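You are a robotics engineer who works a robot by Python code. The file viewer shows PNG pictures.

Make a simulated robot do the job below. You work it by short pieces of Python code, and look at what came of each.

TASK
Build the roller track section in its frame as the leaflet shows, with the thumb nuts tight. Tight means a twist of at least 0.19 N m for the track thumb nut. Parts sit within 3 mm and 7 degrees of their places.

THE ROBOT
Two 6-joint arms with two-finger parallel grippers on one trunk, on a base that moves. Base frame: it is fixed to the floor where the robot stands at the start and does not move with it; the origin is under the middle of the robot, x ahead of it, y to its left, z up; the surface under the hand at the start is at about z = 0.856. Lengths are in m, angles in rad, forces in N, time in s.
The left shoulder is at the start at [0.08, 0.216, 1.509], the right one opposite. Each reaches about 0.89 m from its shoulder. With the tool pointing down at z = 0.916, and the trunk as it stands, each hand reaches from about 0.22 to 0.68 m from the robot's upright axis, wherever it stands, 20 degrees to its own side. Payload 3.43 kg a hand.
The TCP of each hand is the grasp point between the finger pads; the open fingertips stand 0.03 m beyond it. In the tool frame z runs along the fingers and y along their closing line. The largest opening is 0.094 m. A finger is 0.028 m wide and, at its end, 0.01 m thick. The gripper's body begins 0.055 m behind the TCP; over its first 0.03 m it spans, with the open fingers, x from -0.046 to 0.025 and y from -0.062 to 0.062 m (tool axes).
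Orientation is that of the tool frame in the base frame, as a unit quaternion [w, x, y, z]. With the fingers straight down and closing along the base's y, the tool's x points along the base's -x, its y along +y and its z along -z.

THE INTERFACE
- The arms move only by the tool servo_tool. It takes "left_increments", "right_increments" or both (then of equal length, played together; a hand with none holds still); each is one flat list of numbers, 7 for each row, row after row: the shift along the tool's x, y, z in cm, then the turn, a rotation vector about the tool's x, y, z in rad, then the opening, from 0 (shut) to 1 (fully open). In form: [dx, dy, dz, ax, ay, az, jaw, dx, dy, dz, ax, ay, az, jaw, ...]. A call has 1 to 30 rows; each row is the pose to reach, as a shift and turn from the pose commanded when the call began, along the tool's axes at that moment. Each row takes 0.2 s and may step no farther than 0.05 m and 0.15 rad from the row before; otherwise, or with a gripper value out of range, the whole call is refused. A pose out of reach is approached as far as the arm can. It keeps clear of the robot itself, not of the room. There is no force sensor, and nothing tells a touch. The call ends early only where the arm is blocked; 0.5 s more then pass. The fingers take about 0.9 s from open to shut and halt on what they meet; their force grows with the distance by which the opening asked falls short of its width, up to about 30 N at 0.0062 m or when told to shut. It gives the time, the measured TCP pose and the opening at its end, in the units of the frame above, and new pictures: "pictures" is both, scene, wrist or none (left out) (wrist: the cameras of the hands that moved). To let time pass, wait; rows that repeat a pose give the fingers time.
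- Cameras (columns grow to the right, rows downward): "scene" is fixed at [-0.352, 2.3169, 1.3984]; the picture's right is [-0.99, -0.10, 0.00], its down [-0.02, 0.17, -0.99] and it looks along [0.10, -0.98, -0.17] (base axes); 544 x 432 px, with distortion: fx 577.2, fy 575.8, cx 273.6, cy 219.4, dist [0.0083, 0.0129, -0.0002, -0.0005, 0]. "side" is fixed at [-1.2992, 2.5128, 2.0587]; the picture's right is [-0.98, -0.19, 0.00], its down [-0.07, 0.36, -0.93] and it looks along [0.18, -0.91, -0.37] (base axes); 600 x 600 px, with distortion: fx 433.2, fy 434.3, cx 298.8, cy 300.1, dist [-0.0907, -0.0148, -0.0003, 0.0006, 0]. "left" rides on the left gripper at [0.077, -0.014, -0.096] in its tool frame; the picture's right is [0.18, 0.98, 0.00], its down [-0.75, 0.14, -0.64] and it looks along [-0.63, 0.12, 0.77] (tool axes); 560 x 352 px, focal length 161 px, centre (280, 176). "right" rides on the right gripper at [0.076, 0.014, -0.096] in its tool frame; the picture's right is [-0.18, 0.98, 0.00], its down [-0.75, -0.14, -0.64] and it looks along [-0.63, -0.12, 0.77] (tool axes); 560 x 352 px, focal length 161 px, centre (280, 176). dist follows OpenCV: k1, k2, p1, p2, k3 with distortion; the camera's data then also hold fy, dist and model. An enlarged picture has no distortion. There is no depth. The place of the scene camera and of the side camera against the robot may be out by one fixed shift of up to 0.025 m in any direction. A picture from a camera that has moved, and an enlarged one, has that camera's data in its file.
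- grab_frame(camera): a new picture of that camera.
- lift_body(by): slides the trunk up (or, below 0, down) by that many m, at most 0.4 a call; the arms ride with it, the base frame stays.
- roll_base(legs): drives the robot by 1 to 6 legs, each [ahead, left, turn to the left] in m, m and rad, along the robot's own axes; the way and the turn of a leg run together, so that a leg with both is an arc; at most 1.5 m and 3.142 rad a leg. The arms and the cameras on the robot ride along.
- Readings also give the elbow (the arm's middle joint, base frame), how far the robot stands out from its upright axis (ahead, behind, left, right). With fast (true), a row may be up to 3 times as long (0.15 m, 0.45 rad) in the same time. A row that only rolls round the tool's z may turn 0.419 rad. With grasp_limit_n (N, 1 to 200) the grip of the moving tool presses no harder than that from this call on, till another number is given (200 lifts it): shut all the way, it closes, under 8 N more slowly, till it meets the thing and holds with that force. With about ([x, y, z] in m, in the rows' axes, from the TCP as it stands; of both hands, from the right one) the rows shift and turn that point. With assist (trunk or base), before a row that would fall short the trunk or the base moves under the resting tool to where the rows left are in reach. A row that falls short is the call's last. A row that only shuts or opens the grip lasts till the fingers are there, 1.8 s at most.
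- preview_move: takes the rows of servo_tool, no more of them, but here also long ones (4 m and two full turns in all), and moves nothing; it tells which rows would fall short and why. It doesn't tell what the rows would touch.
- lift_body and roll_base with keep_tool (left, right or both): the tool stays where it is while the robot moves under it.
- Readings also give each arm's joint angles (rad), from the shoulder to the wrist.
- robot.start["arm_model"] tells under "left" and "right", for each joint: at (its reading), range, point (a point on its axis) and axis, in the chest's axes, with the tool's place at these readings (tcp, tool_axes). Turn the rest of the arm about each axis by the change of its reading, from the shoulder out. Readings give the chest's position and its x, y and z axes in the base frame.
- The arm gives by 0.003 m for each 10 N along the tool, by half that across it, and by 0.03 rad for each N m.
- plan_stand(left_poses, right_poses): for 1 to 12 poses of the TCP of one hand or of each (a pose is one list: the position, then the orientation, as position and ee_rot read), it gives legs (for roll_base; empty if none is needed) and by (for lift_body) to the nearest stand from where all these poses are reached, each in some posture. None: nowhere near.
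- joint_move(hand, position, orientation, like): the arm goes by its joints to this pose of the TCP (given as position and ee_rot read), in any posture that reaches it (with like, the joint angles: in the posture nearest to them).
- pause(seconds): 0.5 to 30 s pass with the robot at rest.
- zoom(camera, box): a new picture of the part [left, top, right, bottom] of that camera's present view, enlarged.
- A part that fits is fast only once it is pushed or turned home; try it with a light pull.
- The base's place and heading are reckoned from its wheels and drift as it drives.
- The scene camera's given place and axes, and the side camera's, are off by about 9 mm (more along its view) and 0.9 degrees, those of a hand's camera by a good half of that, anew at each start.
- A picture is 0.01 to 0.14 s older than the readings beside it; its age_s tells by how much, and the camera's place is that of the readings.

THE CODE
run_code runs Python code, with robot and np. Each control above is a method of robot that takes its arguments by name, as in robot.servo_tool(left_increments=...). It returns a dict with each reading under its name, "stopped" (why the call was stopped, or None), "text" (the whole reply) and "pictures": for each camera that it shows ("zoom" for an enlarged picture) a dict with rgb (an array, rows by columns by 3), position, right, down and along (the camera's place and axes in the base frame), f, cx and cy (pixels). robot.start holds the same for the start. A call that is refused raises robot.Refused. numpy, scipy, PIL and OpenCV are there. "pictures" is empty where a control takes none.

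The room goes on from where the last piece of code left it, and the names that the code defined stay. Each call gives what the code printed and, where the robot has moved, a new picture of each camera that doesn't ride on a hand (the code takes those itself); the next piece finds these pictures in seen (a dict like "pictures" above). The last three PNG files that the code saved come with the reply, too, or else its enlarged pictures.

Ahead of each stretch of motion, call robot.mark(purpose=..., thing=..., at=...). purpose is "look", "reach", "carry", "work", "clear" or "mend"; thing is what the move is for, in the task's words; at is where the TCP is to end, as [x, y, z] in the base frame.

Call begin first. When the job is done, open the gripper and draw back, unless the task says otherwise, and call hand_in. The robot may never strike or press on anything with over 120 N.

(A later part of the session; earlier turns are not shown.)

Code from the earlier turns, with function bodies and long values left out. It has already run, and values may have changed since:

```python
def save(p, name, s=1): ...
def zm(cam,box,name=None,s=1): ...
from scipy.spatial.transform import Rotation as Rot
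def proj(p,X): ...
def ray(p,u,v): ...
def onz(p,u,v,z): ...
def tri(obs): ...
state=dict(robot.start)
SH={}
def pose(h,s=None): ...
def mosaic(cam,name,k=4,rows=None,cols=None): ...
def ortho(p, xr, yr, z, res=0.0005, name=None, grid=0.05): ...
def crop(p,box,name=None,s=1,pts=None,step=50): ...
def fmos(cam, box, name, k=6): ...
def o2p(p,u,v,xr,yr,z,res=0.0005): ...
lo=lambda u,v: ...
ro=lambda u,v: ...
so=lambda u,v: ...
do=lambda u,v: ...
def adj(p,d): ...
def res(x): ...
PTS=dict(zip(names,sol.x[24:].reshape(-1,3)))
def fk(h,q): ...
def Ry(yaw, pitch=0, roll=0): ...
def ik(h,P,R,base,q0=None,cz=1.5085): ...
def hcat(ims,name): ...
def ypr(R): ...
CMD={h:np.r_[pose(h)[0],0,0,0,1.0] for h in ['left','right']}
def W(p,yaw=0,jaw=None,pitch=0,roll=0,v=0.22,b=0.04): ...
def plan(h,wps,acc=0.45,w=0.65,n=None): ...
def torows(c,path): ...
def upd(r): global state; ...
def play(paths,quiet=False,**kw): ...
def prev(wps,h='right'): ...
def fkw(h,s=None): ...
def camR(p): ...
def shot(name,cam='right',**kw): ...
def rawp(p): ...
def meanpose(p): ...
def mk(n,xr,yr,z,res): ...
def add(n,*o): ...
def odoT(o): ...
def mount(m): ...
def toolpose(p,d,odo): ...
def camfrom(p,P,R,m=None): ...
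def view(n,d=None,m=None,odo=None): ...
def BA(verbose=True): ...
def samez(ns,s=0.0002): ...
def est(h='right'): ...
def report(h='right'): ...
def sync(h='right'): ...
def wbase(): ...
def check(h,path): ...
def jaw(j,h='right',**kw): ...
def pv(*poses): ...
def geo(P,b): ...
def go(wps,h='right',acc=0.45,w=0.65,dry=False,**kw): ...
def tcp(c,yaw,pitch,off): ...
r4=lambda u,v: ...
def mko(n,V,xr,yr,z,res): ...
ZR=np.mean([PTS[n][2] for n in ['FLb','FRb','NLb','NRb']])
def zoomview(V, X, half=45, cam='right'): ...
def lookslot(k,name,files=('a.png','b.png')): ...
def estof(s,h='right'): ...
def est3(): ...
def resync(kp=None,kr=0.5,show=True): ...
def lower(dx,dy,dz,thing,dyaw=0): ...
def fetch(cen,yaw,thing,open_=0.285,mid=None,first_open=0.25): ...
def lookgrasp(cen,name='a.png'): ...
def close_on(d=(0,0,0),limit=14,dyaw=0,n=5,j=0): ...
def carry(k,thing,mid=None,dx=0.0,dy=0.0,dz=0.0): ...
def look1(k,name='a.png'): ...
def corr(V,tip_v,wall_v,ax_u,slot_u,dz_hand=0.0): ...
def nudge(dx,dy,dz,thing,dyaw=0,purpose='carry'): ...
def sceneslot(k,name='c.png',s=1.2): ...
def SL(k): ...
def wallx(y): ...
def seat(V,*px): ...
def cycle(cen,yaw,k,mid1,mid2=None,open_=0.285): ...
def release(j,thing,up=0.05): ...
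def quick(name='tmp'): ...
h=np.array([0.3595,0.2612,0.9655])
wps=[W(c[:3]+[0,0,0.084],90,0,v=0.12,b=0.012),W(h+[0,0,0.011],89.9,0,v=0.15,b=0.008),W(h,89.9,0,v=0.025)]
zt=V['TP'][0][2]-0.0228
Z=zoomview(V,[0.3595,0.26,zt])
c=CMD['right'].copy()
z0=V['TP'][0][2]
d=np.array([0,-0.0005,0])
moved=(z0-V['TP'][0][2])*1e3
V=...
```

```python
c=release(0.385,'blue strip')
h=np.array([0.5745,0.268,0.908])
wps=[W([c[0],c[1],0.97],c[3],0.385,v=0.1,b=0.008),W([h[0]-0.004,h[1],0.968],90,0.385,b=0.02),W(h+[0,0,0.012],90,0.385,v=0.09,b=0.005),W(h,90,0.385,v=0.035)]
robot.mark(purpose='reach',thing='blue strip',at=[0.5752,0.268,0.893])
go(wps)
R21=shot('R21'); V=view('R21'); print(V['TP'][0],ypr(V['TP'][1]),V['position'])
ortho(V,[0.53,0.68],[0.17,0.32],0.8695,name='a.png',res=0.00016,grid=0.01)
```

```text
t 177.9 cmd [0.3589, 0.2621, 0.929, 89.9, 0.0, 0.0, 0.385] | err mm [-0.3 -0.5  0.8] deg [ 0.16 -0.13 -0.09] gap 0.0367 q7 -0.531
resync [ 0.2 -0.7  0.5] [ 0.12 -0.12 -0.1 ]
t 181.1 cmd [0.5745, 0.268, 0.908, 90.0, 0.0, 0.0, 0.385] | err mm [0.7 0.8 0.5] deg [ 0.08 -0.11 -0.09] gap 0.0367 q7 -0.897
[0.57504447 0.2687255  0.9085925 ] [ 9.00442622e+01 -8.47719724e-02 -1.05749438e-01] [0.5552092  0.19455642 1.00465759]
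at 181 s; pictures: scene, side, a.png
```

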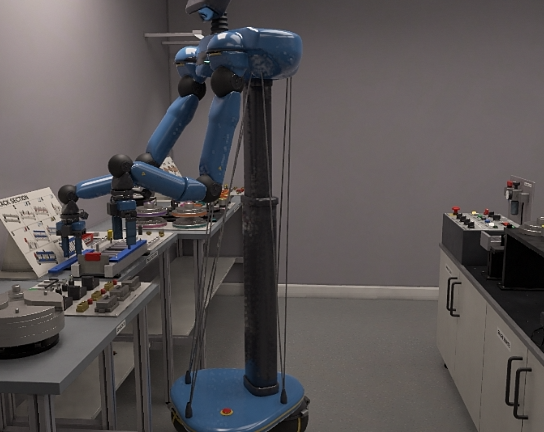

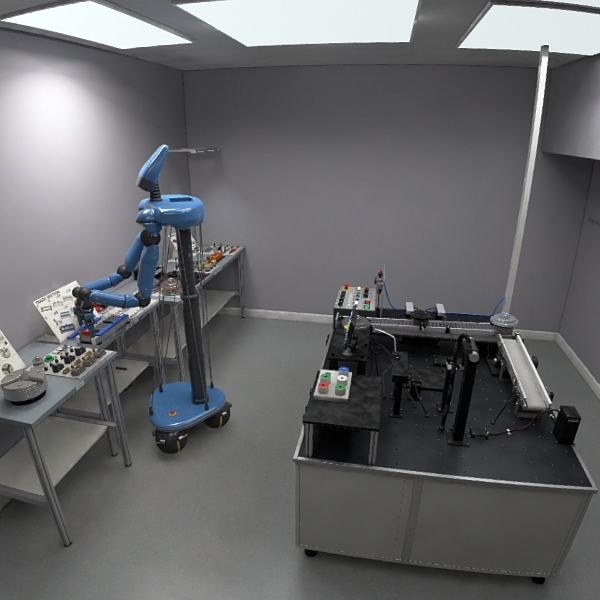

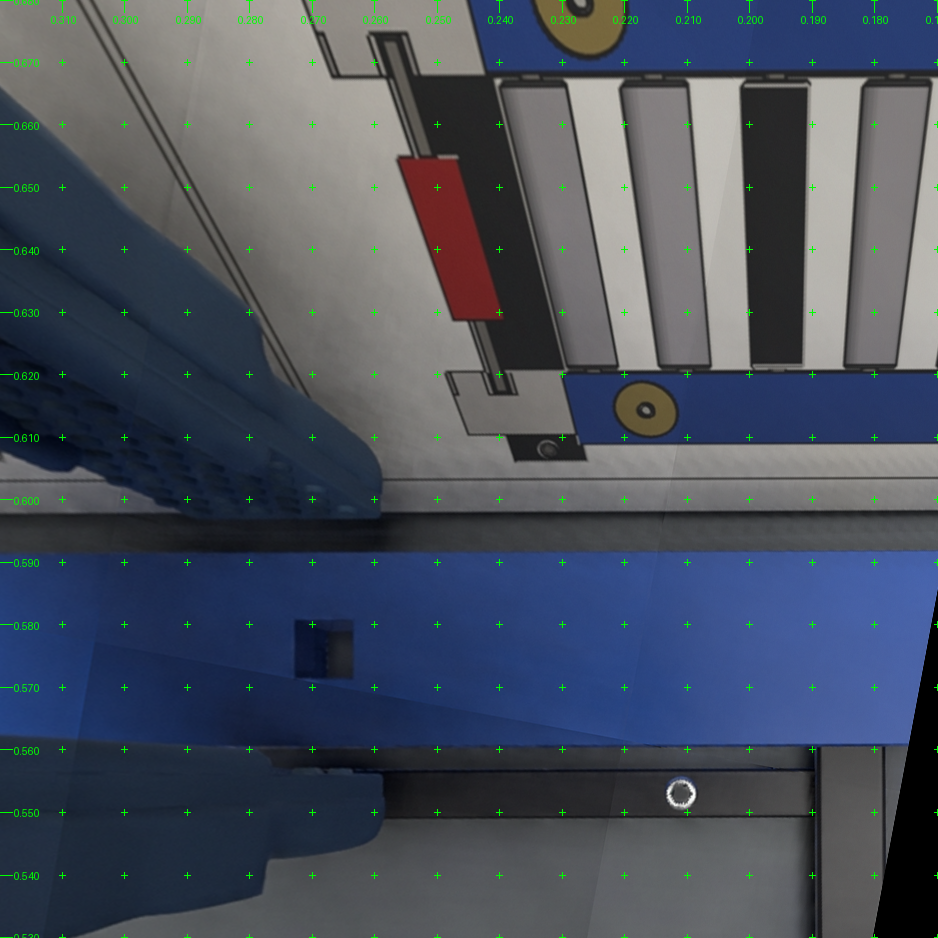

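```python
resync(kp=1,kr=0.5)
g=np.array([0.5753,0.2682,0.8935])
robot.mark(purpose='reach',thing='blue strip',at=g.tolist())
go([W(g,90,0.385,v=0.03)])
V=quick(); 
close_on([0,0,0],limit=200)
assert 0.028<state['right_finger_gap']<0.032
V=quick(); Z=zoomview(V,[0.576,0.262,0.8695]); Z['rgb']=np.clip(255*(Z['rgb']/255.)**0.6,0,255).astype(np.uint8)
ortho(Z,[0.55,0.605],[0.235,0.295],0.8695,name='b.png',res=0.0001,grid=0.005)
HZ=V['TP'][0][2]-0.8695; print('strip top below tcp',HZ)
```

```text
resync [0.5 0.7 0.6] [ 0.06 -0.08 -0.1 ]
t 182.0 cmd [0.5753, 0.2682, 0.8935, 90.0, 0.0, 0.0, 0.385] | err mm [-0.5 -1.7 -0.3] deg [ 0.08 -0.15 -0.13] gap 0.0367 q7 -0.899
cam [0.5549 0.1918 0.9894] tcp [0.5748 0.2659 0.8933] [90.   -0.13 -0.12]
t 182.8 cmd [0.5753, 0.2682, 0.8935, 90.0, 0.0, 0.0, 0.0] | err mm [-1.2 -1.7 -0.7] deg [ 0.08 -0.12 -0.15] gap 0.0308 q7 -0.899
cam [0.5543 0.1924 0.989 ] tcp [0.5741 0.2665 0.8929] [90.04 -0.11 -0.13]
strip top below tcp 0.02341724941054668
at 183 s; pictures: scene, side, b.png
```

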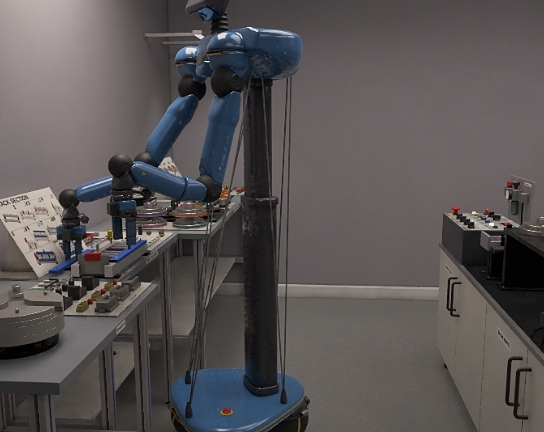

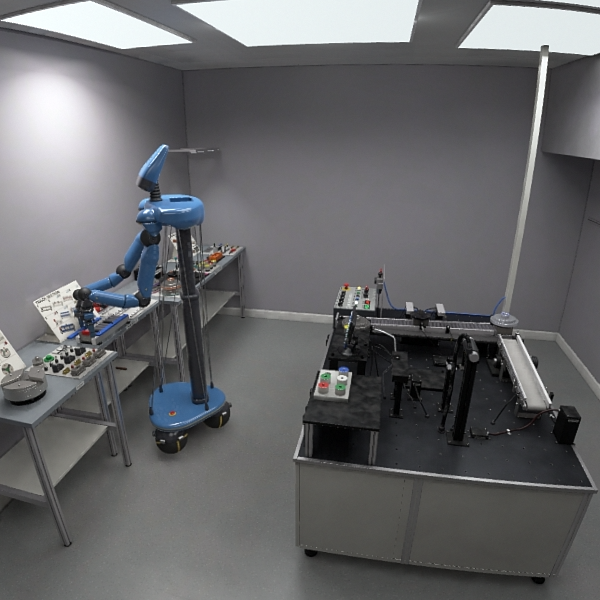

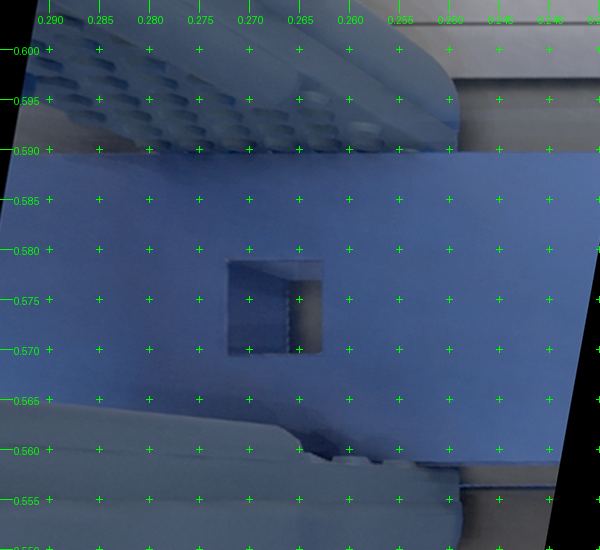

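```python
resync(kp=0.6,kr=0.3)
c=CMD['right'].copy(); h=np.array([0.4818,0.2595,0.9645])
wps=[W(c[:3]+[-0.002,0,0.082],90,0,v=0.12,b=0.012),W(h+[0,0,0.010],89.85,0,v=0.12,b=0.007),W(h,89.85,0,v=0.025)]
robot.mark(purpose='carry',thing='blue strip',at=h.tolist())
go(wps)
def lookstrip():
    p=shot('R22'); V=view('R22'); print(V['TP'][0],ypr(V['TP'][1]),V['position'])
    zt=V['TP'][0][2]-HZ
    Z=zoomview(V,[0.4815,0.26,zt]); Z['rgb']=np.clip(255*(Z['rgb']/255.)**0.6,0,255).astype(np.uint8)
    ortho(Z,[0.465,0.498],[0.24,0.28],zt,name='a.png',res=0.00007,grid=0.005)
    ortho(V,[0.335,0.54],[0.17,0.36],0.9098,name='b.png',res=0.0002,grid=0.01)
    p=zm('scene',[70,228,130,276],'c.png',2); return V
V=lookstrip()
```

```text
resync [-1.2 -1.7 -0.6] [ 0.06 -0.11 -0.14]
t 185.2 cmd [0.4818, 0.2595, 0.9645, 89.85, 0.0, 0.0, 0.0] | err mm [-0.1  0.8 -0.7] deg [ 0.17 -0.12 -0.08] gap 0.0308 q7 -0.778
[0.48153615 0.25950254 0.96389048] [ 8.99640161e+01 -1.41690766e-01 -5.84168818e-02] [0.46167638 0.18545677 1.06004558]
at 185 s; pictures: scene, side, a.png, b.png, c.png
```

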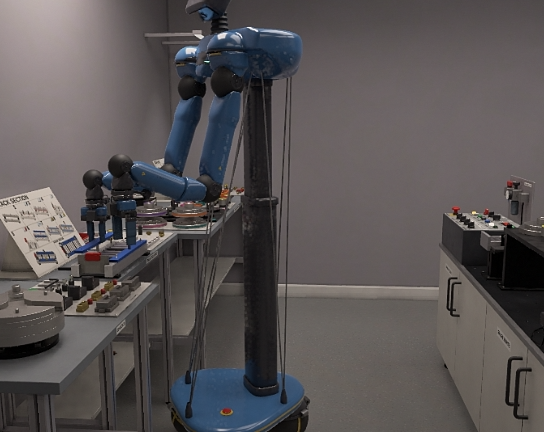

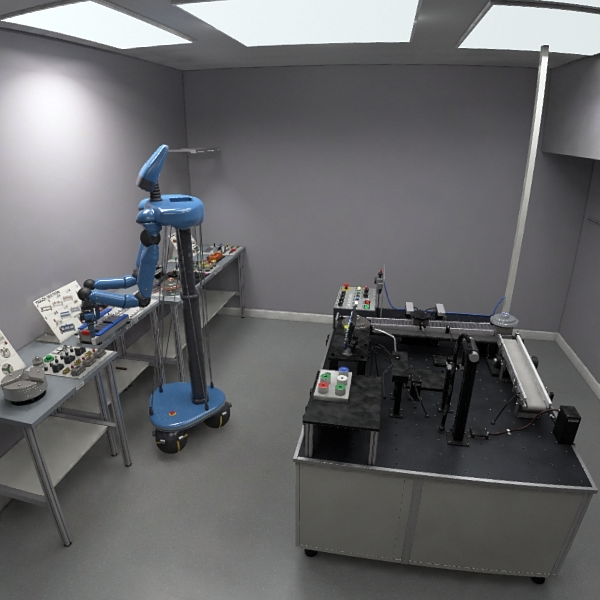

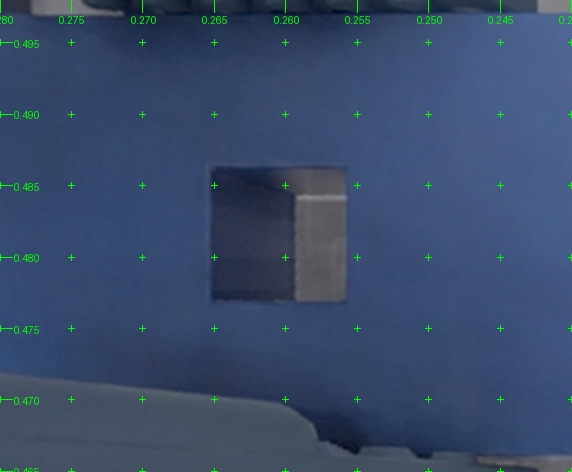

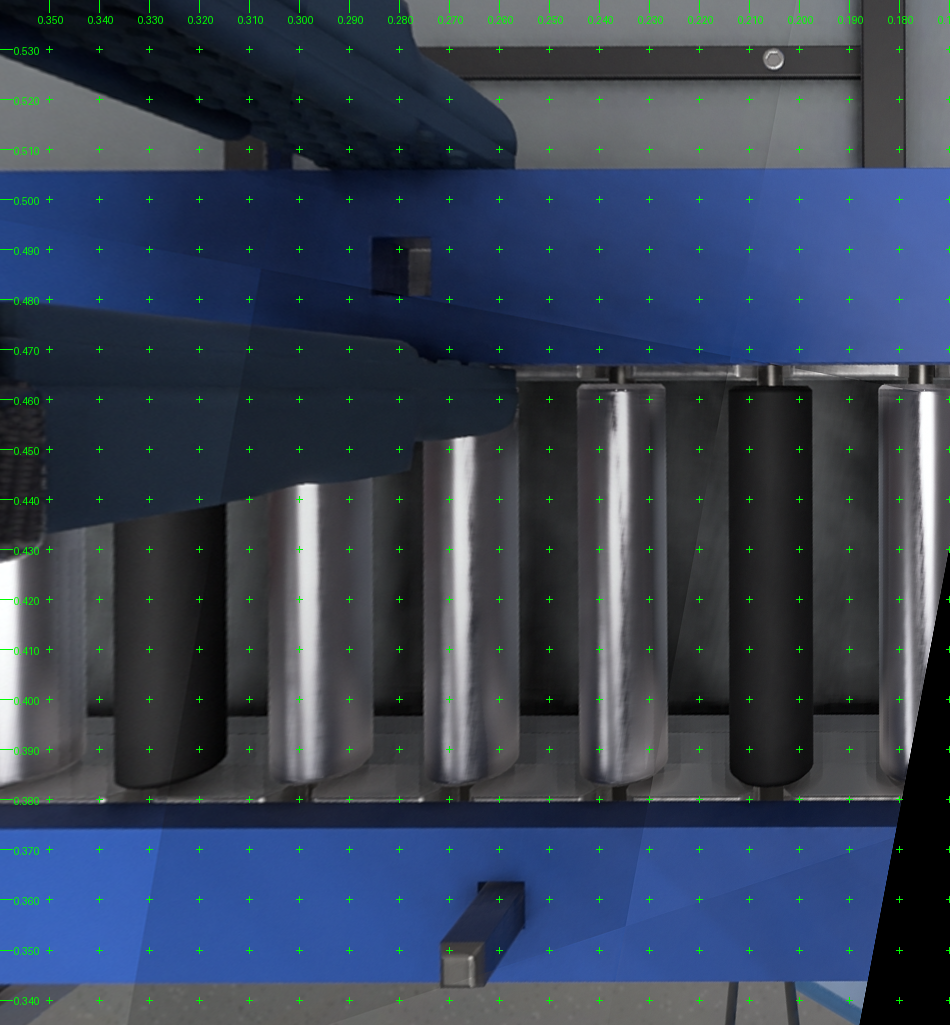

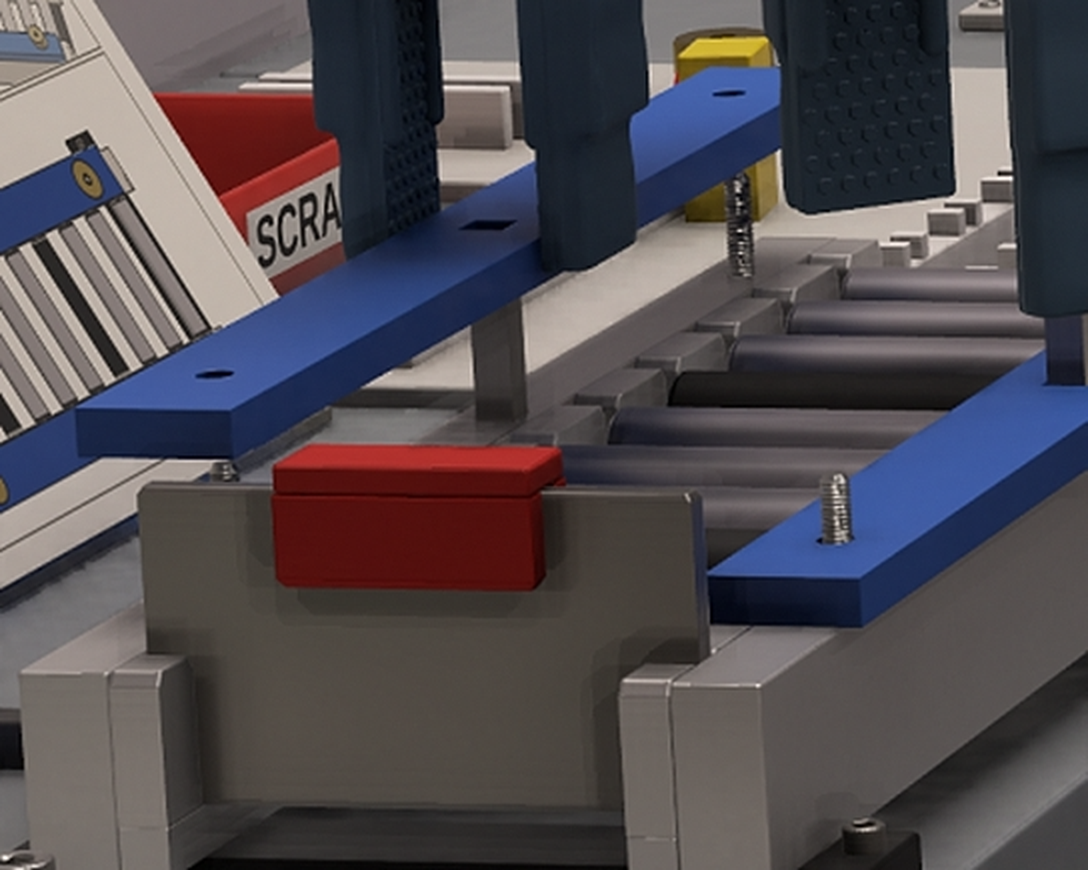

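```python
c=CMD['right'].copy(); z0=V['TP'][0][2]; d=np.array([-0.0004,-0.0006,0]); full=z0-HZ-0.9098
robot.mark(purpose='carry',thing='blue strip',at=(c[:3]+[0,0,-full]).tolist())
go([W(c[:3]+d+[0,0,-0.002],c[3],0,v=0.015,b=0.001),W(c[:3]+d+[0,0,-0.015],c[3],0,v=0.02)])
V=quick(); moved=(z0-V['TP'][0][2])*1e3; print(moved)
p=zm('scene',[70,228,130,276],'b.png',1.5)
if moved>13:
    go([W(c[:3]+d+[0,0,-full-0.002],c[3],0,v=0.03)])
    V=quick(); print((z0-V['TP'][0][2])*1e3,full)
    p=zm('scene',[70,228,130,276],'c.png',2)
```

```text
t 186.5 cmd [0.4814, 0.2589, 0.9495, 89.85, 0.0, 0.0, 0.0] | err mm [ 0.1 -0.5 -0.8] deg [ 0.21 -0.04 -0.04] gap 0.0308 q7 -0.782
cam [0.4615 0.1838 1.0448] tcp [0.4813 0.258  0.9487] [ 8.999e+01 -7.000e-02 -3.000e-02]
15.194788466582732
t 187.6 cmd [0.4814, 0.2589, 0.9318, 89.85, 0.0, 0.0, 0.0] | err mm [ 0.5 -0.6  1. ] deg [ 0.23 -0.15 -0.13] gap 0.0308 q7 -0.782
cam [0.4616 0.1839 1.0293] tcp [0.4815 0.258  0.9332] [89.99 -0.12 -0.12]
30.681842156610628 0.030673226693124778
at 188 s; pictures: scene, side, b.png, c.png
```

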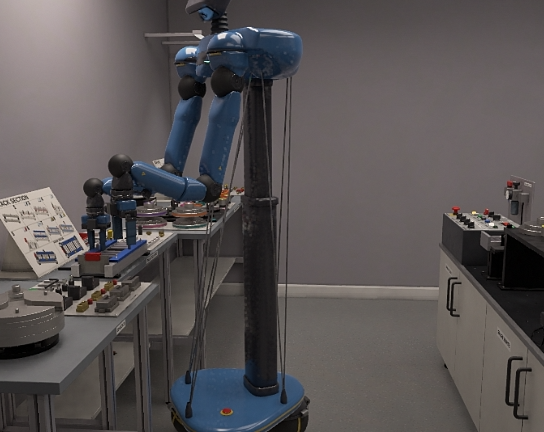

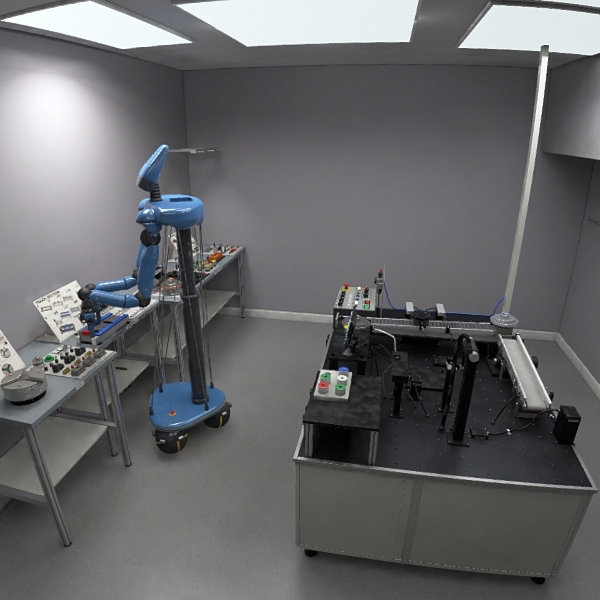

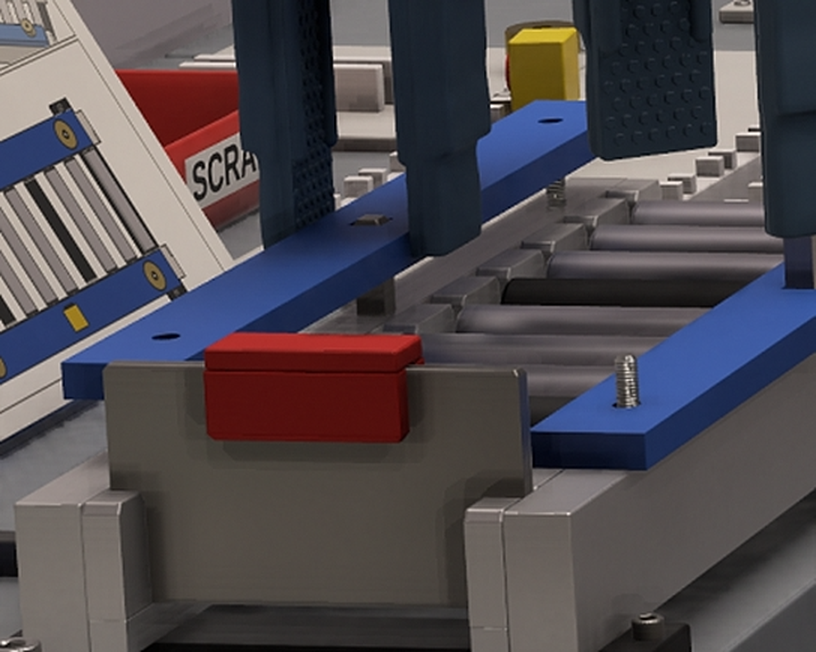

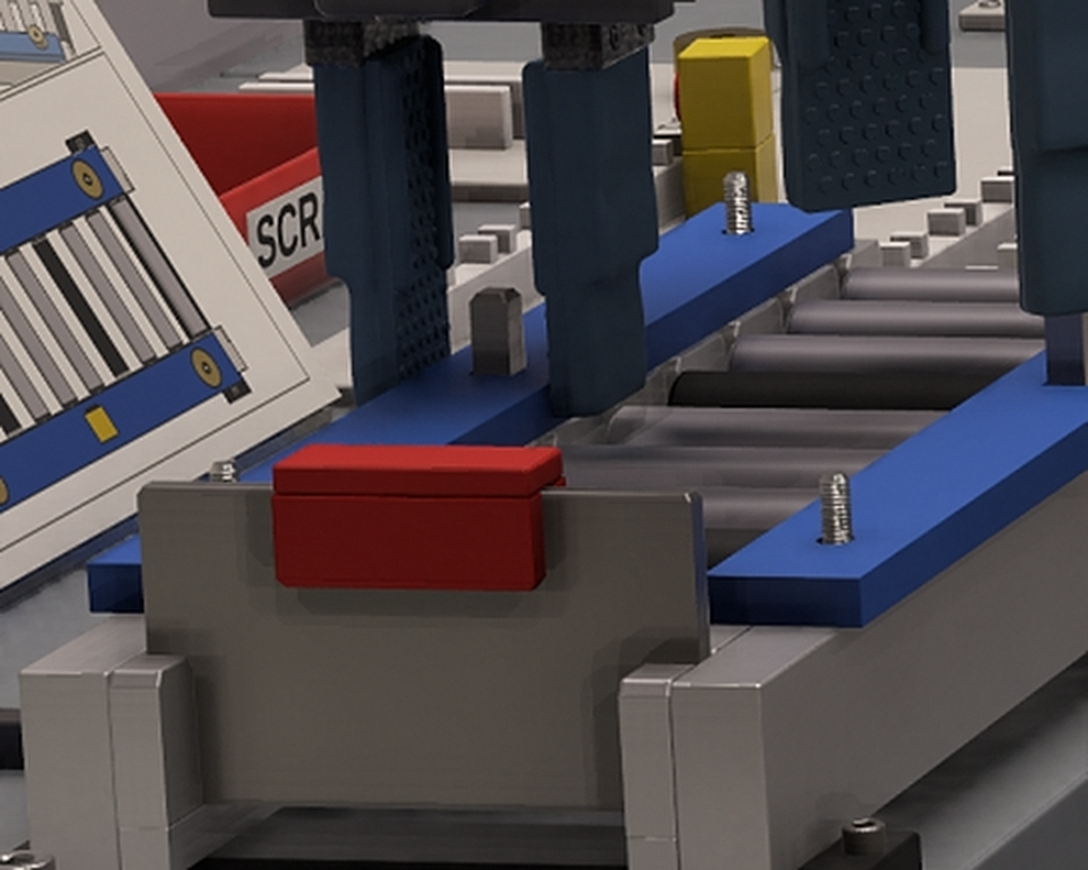

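```python
c=release(0.39,'blue strip')
ZN=0.8705; DN=0.019   # nut top lies DN below the TCP
def reach_nut(n,yaw,mid,pitch=0,open_=0.39,z_up=0.972):
    c=CMD['right'].copy(); g=tcp([n[0],n[1],ZN],yaw,pitch,[0,0,DN])
    wps=[W([c[0],c[1],z_up],c[3],c[6],v=0.12,b=0.01)]+mid+[W([g[0],g[1],0.955],yaw,open_,pitch,b=0.02),W(g+[0,0,0.012],yaw,open_,pitch,v=0.1,b=0.005),W(g,yaw,open_,pitch,v=0.035)]
    robot.mark(purpose='reach',thing='thumb nut',at=g.tolist()); go(wps,w=0.72); return g
def gam(Z,g=0.7):
    Z=dict(Z); Z['rgb']=np.clip(255*(Z['rgb']/255.)**g,0,255).astype(np.uint8); return Z
def looknut(z,name='a.png',half=0.022,res=0.00007):
    V=quick(); P=V['TP'][0]+V['TP'][1]@[0,0,DN]; Z=gam(zoomview(V,[P[0],P[1],z]))
    ortho(Z,[P[0]-half,P[0]+half],[P[1]-half,P[1]+half],z,name=name,res=res,grid=0.005); print('centre of picture',np.round(P,4)); return V
g=reach_nut(PTS['nut4'],135,[W([0.55,0.0,0.972],112,0.39,b=0.06)])
V=looknut(ZN)
p=zm('scene',[70,228,150,290],'c.png',1.6)
```

```text
t 188.3 cmd [0.4814, 0.2589, 0.9318, 89.85, 0.0, 0.0, 0.39] | err mm [ 1.3 -0.9 -1.9] deg [ 0.18 -0.17 -0.11] gap 0.0367 q7 -0.78
resync [ 0.9 -1.2 -1.6] [ 0.15 -0.19 -0.07]
t 193.0 cmd [0.6415, -0.2832, 0.8895, 135.0, 0.0, 0.0, 0.39] | err mm [-1.7 -0.4  1.6] deg [-0.16  0.25 -0.03] gap 0.0367 q7 -2.822
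cam [ 0.6779 -0.3505  0.9864] tcp [ 0.6392 -0.2836  0.8908] [ 1.3484e+02  2.9000e-01 -2.0000e-02]
centre of picture [ 0.6391 -0.2835  0.8718]
at 193 s; pictures: scene, side, a.png, c.png
```

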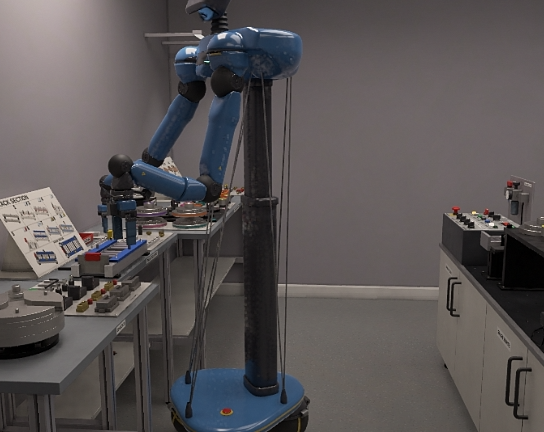

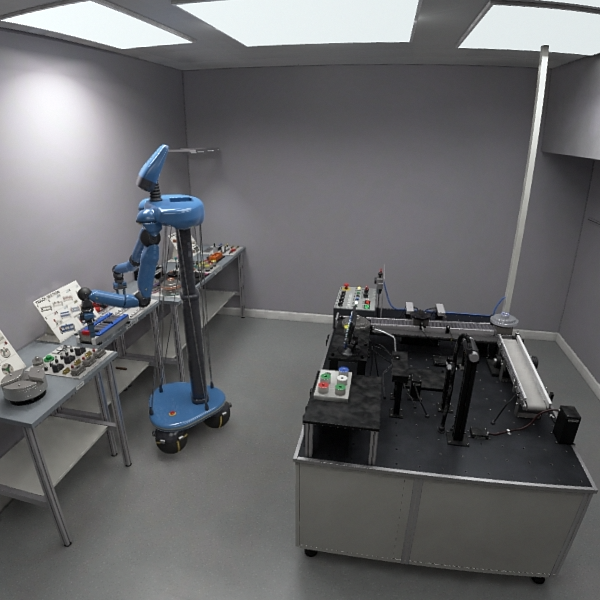

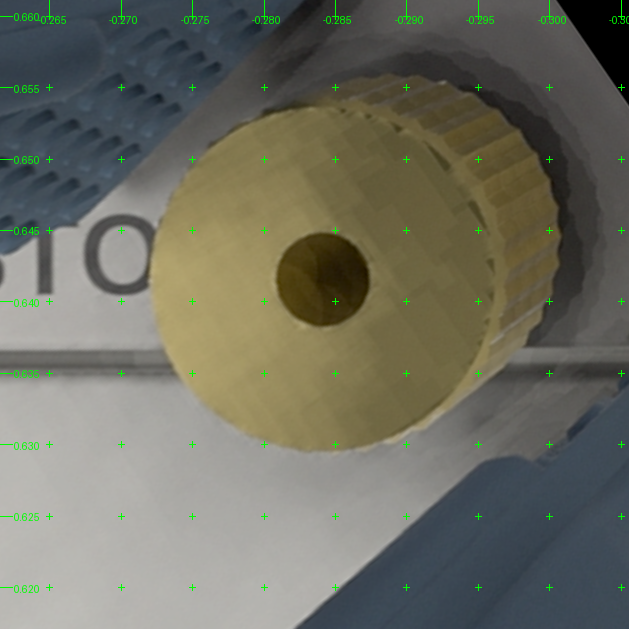

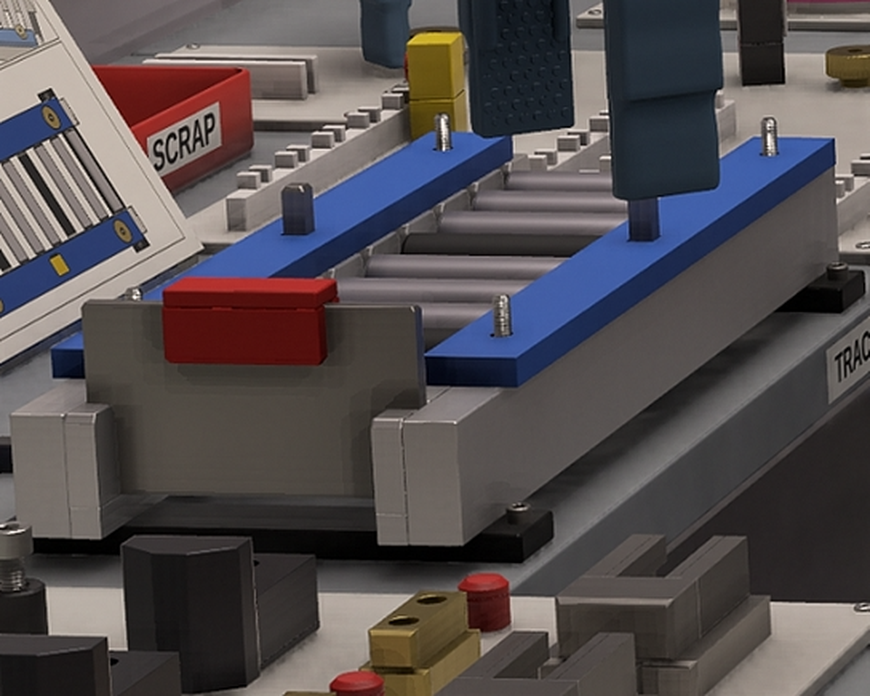

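```python
def px2d(u,v,half=0.022,res=0.00007): return np.array([half-v*res,half-u*res,0])
STUD={'FR':np.array([0.4815,0.1243]),'FL':np.array([0.4819,0.3955]),'NR':np.array([0.3588,0.1243]),'NL':np.array([0.3594,0.3955])}
ZS=0.9228; ZT=0.9095
def grab_nut(V,u,v):
    d=px2d(u,v); P=V['TP'][0]+V['TP'][1]@[0,0,DN]; d[2]=ZN-P[2]
    resync(kp=1,kr=0.5,show=False); c=CMD['right'].copy()
    path=[np.r_[c[:3]+0.85*d*min(1,(i+1)/2),c[3:6],c[6] if i<1 else 0] for i in range(6)]
    robot.mark(purpose='reach',thing='thumb nut',at=(c[:3]+d).tolist())
    play({'right':np.array(path)},grasp_limit_n=20)
    assert 0.021<state['right_finger_gap']<0.025
    return looknut(ZN,'b.png')
V=grab_nut(V,323,279)
```

```text
t 194.3 cmd [0.6413, -0.2841, 0.8897, 134.9175, 0.145, -0.0089, 0.0] | err mm [ 0.8  0.7 -0.5] deg [-0.1  -0.07 -0.23] gap 0.0242 q7 -2.822
cam [ 0.6804 -0.3507  0.9852] tcp [ 0.6422 -0.2837  0.8894] [ 1.348e+02  1.000e-01 -2.900e-01]
centre of picture [ 0.6423 -0.2836  0.8704]
at 194 s; pictures: scene, side, b.png
```

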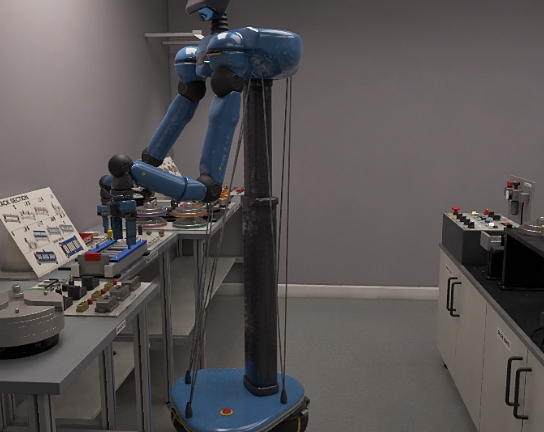

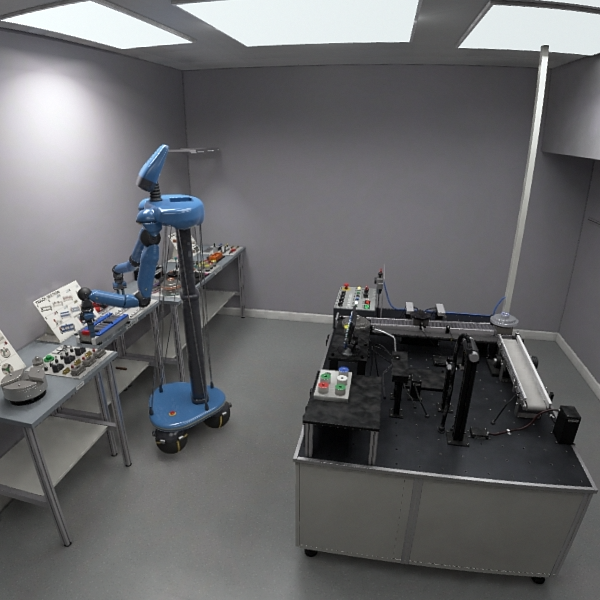

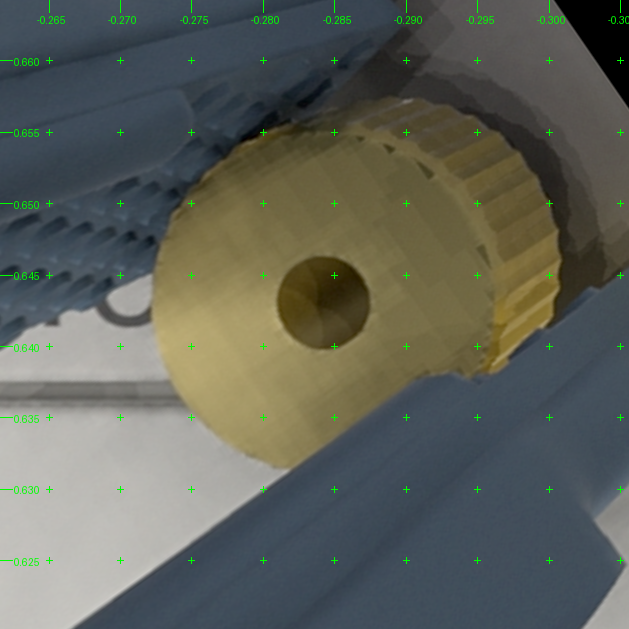

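```python
def inhand(V,u,v):
    P,R=V['TP']; C=P+R@[0,0,DN]; X=np.array([C[0],C[1],ZN])+px2d(u,v); o=R.T@(X-P); print('in hand',np.round(o*1e3,2)); return o
def q7at(P,yaw,pitch=0):
    return ik('right',P,Ry(yaw,pitch),wbase(),state['right_joint angles'])[0][6]
def startyaw(s,q7=-2.85):
    b=wbase(); sh=np.array(b[:2])+Rot.from_euler('z',b[2]).as_matrix()[:2,:2]@[0.0796,-0.2156]
    az=np.arctan2(s[1]-sh[1],s[0]-sh[0]); return np.degrees(az-q7)
def carry_nut(s,o,yaw,mid,pitch=0,up=0.07):
    c=CMD['right'].copy(); h=tcp([s[0],s[1],ZS+0.0145+0.006],yaw,pitch,o)
    wps=[W(c[:3]+[0,0,up],c[3],0,c[4],v=0.15,b=0.025)]+mid+[W(h+[0,0,0.018],yaw,0,pitch,b=0.012),W(h,yaw,0,pitch,v=0.03)]
    robot.mark(purpose='carry',thing='thumb nut',at=h.tolist()); go(wps,w=0.72)
def lookstud(s,o,name='a.png'):
    V=quick(); P,R=V['TP']; N=P+R@o; print('nut top',np.round(N,4))
    Z=gam(zoomview(V,[s[0],s[1],ZT+0.008]))
    ortho(Z,[s[0]-0.022,s[0]+0.022],[s[1]-0.022,s[1]+0.022],ZT,name=name,res=0.00007,grid=0.005)
    V['N']=N; return V
def scenepoint(X,name='c.png',hw=14,s=1.3):
    u,v=proj(view('S0'),X); S=SH['S0']; u=(u-S['cx'])/6+273.6; v=(v-S['cy'])/6+219.4
    return zm('scene',[u-hw,v-hw*0.8,u+hw,v+hw*0.8],name,s)
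o=inhand(V,324,303); s=STUD['FR']; yw=startyaw(s); print(yw)
carry_nut(s,o,yw,[W([0.53,0.0,0.98],170,0,b=0.06)])
V=lookstud(s,o); p=scenepoint([s[0],s[1],0.925])
```

```text
in hand [ 1.04 -0.08 18.93]
192.59339723817425
t 198.1 cmd [0.4805, 0.124, 0.9622, 192.5934, 0.0, 0.0, 0.0] | err mm [ 0.9  0.  -1. ] deg [ 0.02 -0.07  0.2 ] gap 0.0242 q7 -2.843
cam [0.558  0.121  1.0578] tcp [0.4814 0.1238 0.9617] [-1.6744e+02 -8.0000e-02  1.7000e-01]
nut top [0.4825 0.1241 0.9427]
at 198 s; pictures: scene, side, a.png, c.png
```

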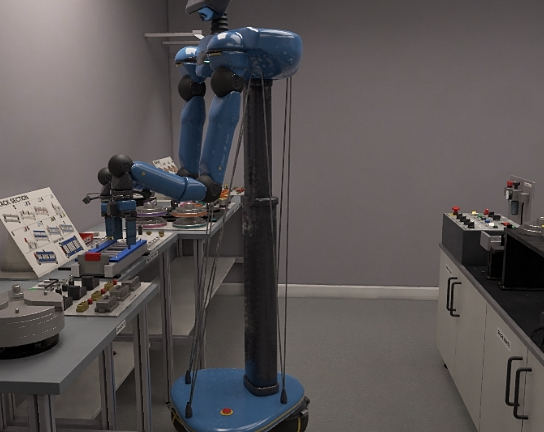

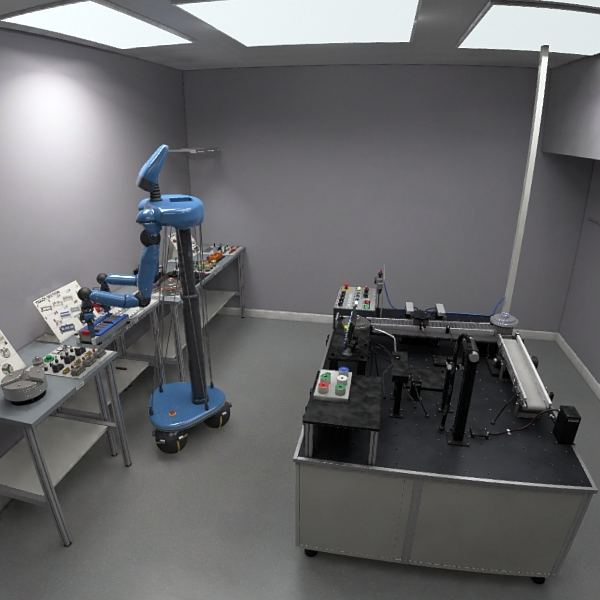

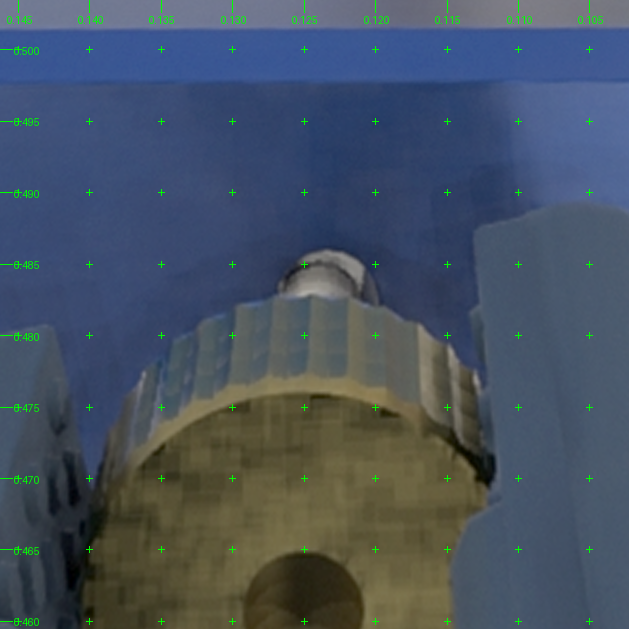

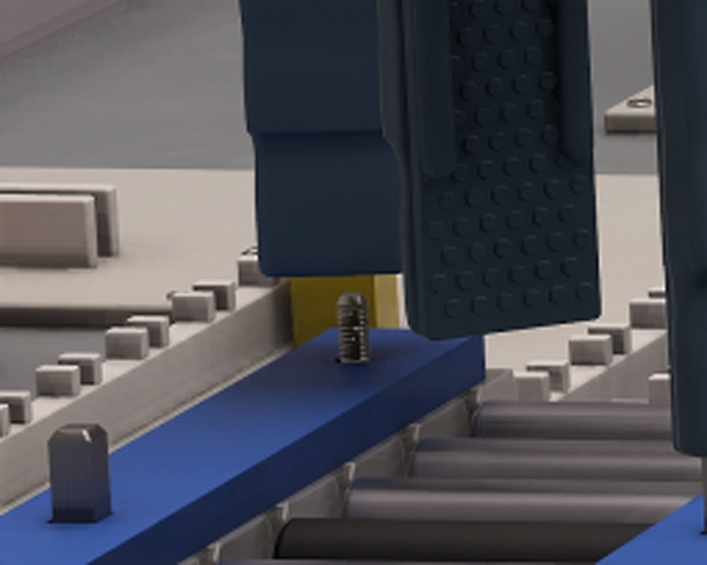

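```python
c=CMD['right'].copy(); z0=V['TP'][0][2]; d=np.array([-0.0004,-0.0004,0])
robot.mark(purpose='carry',thing='thumb nut',at=(c[:3]+[0,0,-0.009]).tolist())
go([W(c[:3]+d+[0,0,-0.002],c[3],0,v=0.015,b=0.001),W(c[:3]+d+[0,0,-0.0095],c[3],0,v=0.015)])
V=lookstud(s,o); print((z0-V['TP'][0][2])*1e3)
p=scenepoint([s[0],s[1],0.925])
V2=looknut(V['N'][2],'b.png')
print(robot.preview_move(right_increments=[0,0,0,0,0,0.41,0, 0,0,0,0,0,0.82,0],about=[0.001,0,0])['text'])
```

```text
t 199.1 cmd [0.4801, 0.1236, 0.9527, 192.5934, 0.0, 0.0, 0.0] | err mm [-0.1 -0.2 -2.5] deg [-0.02  0.03  0.13] gap 0.0242 q7 -2.845
cam [0.5573 0.1199 1.0465] tcp [0.4804 0.1228 0.9506] [-1.6745e+02  5.0000e-02  1.3000e-01]
nut top [0.4814 0.123  0.9316]
11.115678224864144
cam [0.5573 0.1199 1.0465] tcp [0.4804 0.1228 0.9506] [-1.6745e+02  5.0000e-02  1.3000e-01]
centre of picture [0.4804 0.1227 0.9316]
every row is in reach
at 199 s; pictures: scene, side, a.png, c.png, b.png
```

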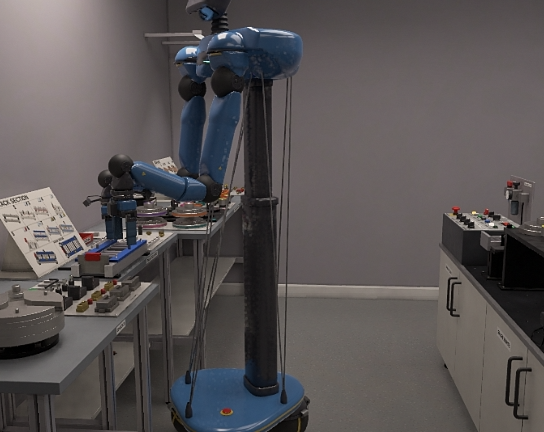

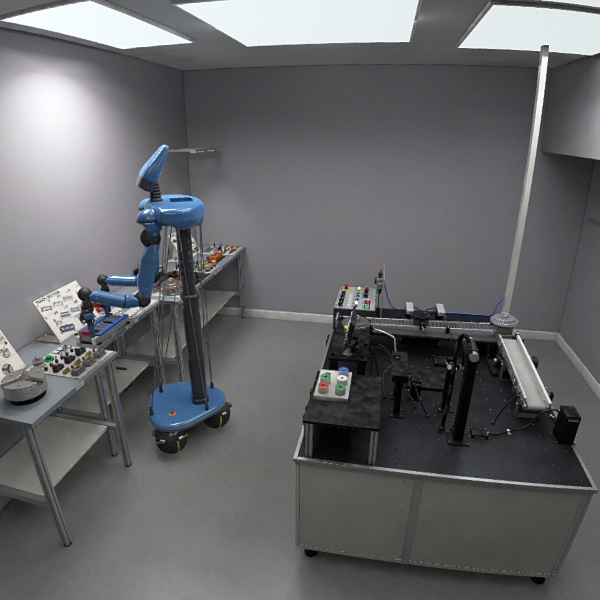

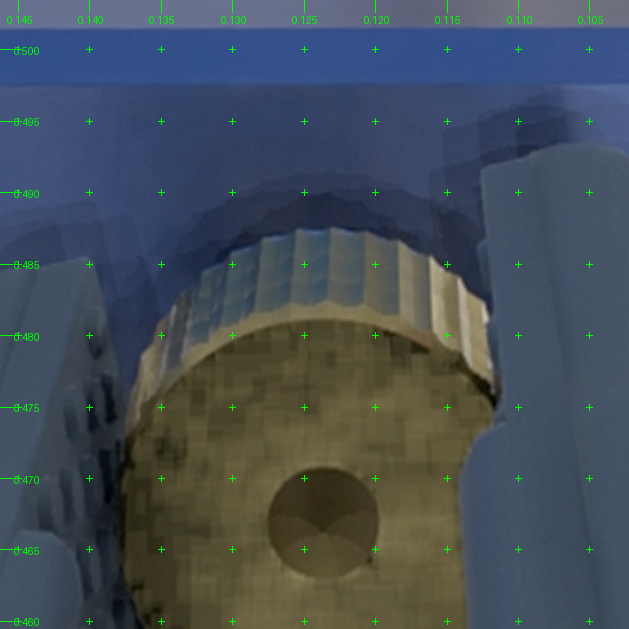

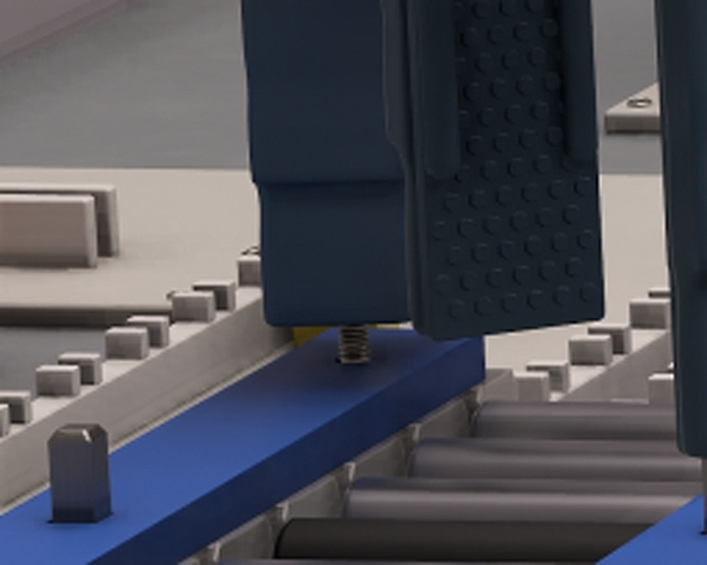

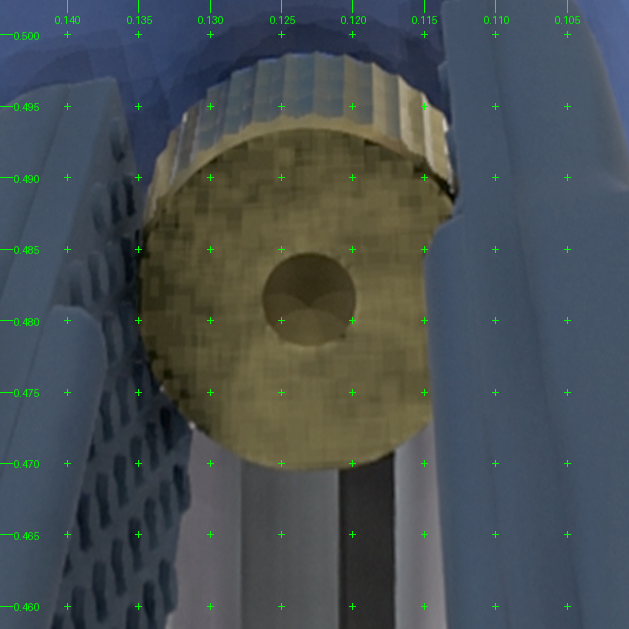

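```python
c=CMD['right'].copy(); z0=V['TP'][0][2]
robot.mark(purpose='work',thing='thumb nut',at=(c[:3]+[0,0,-0.005]).tolist())
go([W(c[:3]+[0.0003,0.0003,-0.005],c[3],0,v=0.015)])
V=lookstud(s,o); print((z0-V['TP'][0][2])*1e3)
p=scenepoint([s[0],s[1],0.925])
```

```text
t 199.7 cmd [0.4804, 0.1239, 0.9477, 192.5934, 0.0, 0.0, 0.0] | err mm [-0.7  0.2 -0.7] deg [-0.03  0.02  0.19] gap 0.0242 q7 -2.843
cam [0.5569 0.1207 1.043 ] tcp [0.4801 0.1236 0.947 ] [-1.6748e+02  3.0000e-02  1.5000e-01]
nut top [0.4811 0.1239 0.9281]
3.53461233104857
at 200 s; pictures: scene, side, a.png, c.png
```

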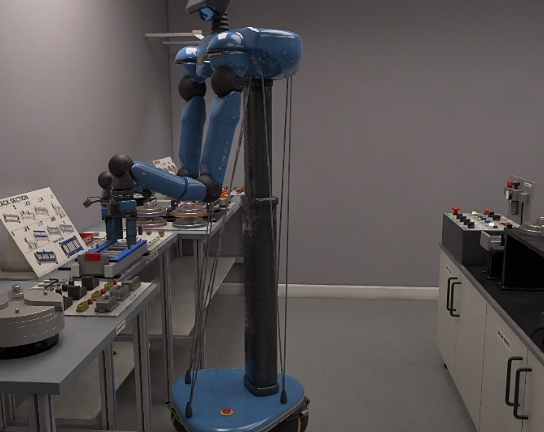

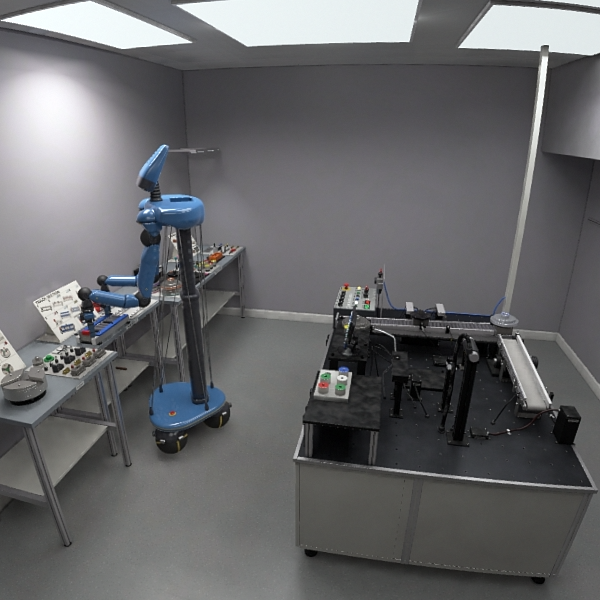

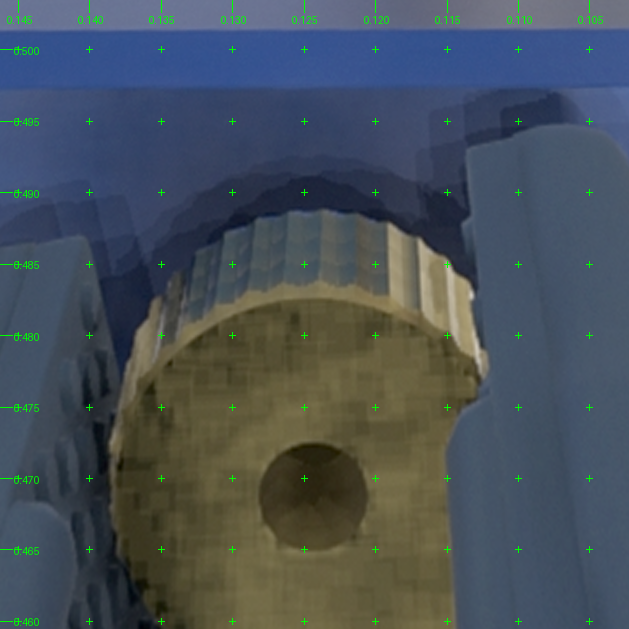

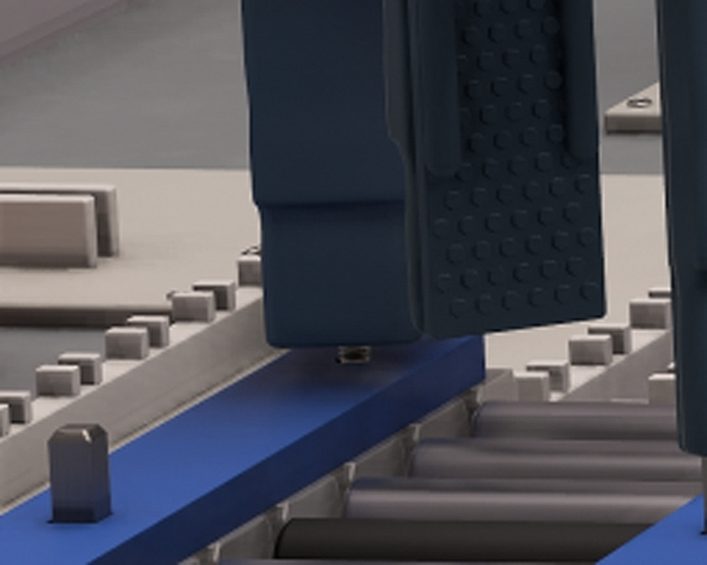

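```python
c=CMD['right'].copy(); z0=V['TP'][0][2]
robot.mark(purpose='work',thing='thumb nut',at=(c[:3]+[0,0,-0.003]).tolist())
go([W(c[:3]+[0.0003,0,-0.003],c[3],0,v=0.015)])
V=lookstud(s,o); print((z0-V['TP'][0][2])*1e3)
p=scenepoint([s[0],s[1],0.925])
```

```text
t 200.4 cmd [0.4807, 0.1239, 0.9447, 192.5934, 0.0, 0.0, 0.0] | err mm [-0.5  0.3  0.8] deg [ 0.02 -0.17  0.2 ] gap 0.0242 q7 -2.843
cam [0.5569 0.121  1.0423] tcp [0.4804 0.1238 0.946 ] [-1.6741e+02 -1.4000e-01  2.1000e-01]
nut top [0.4815 0.124  0.9271]
1.0110262458569164
at 200 s; pictures: scene, side, a.png, c.png
```

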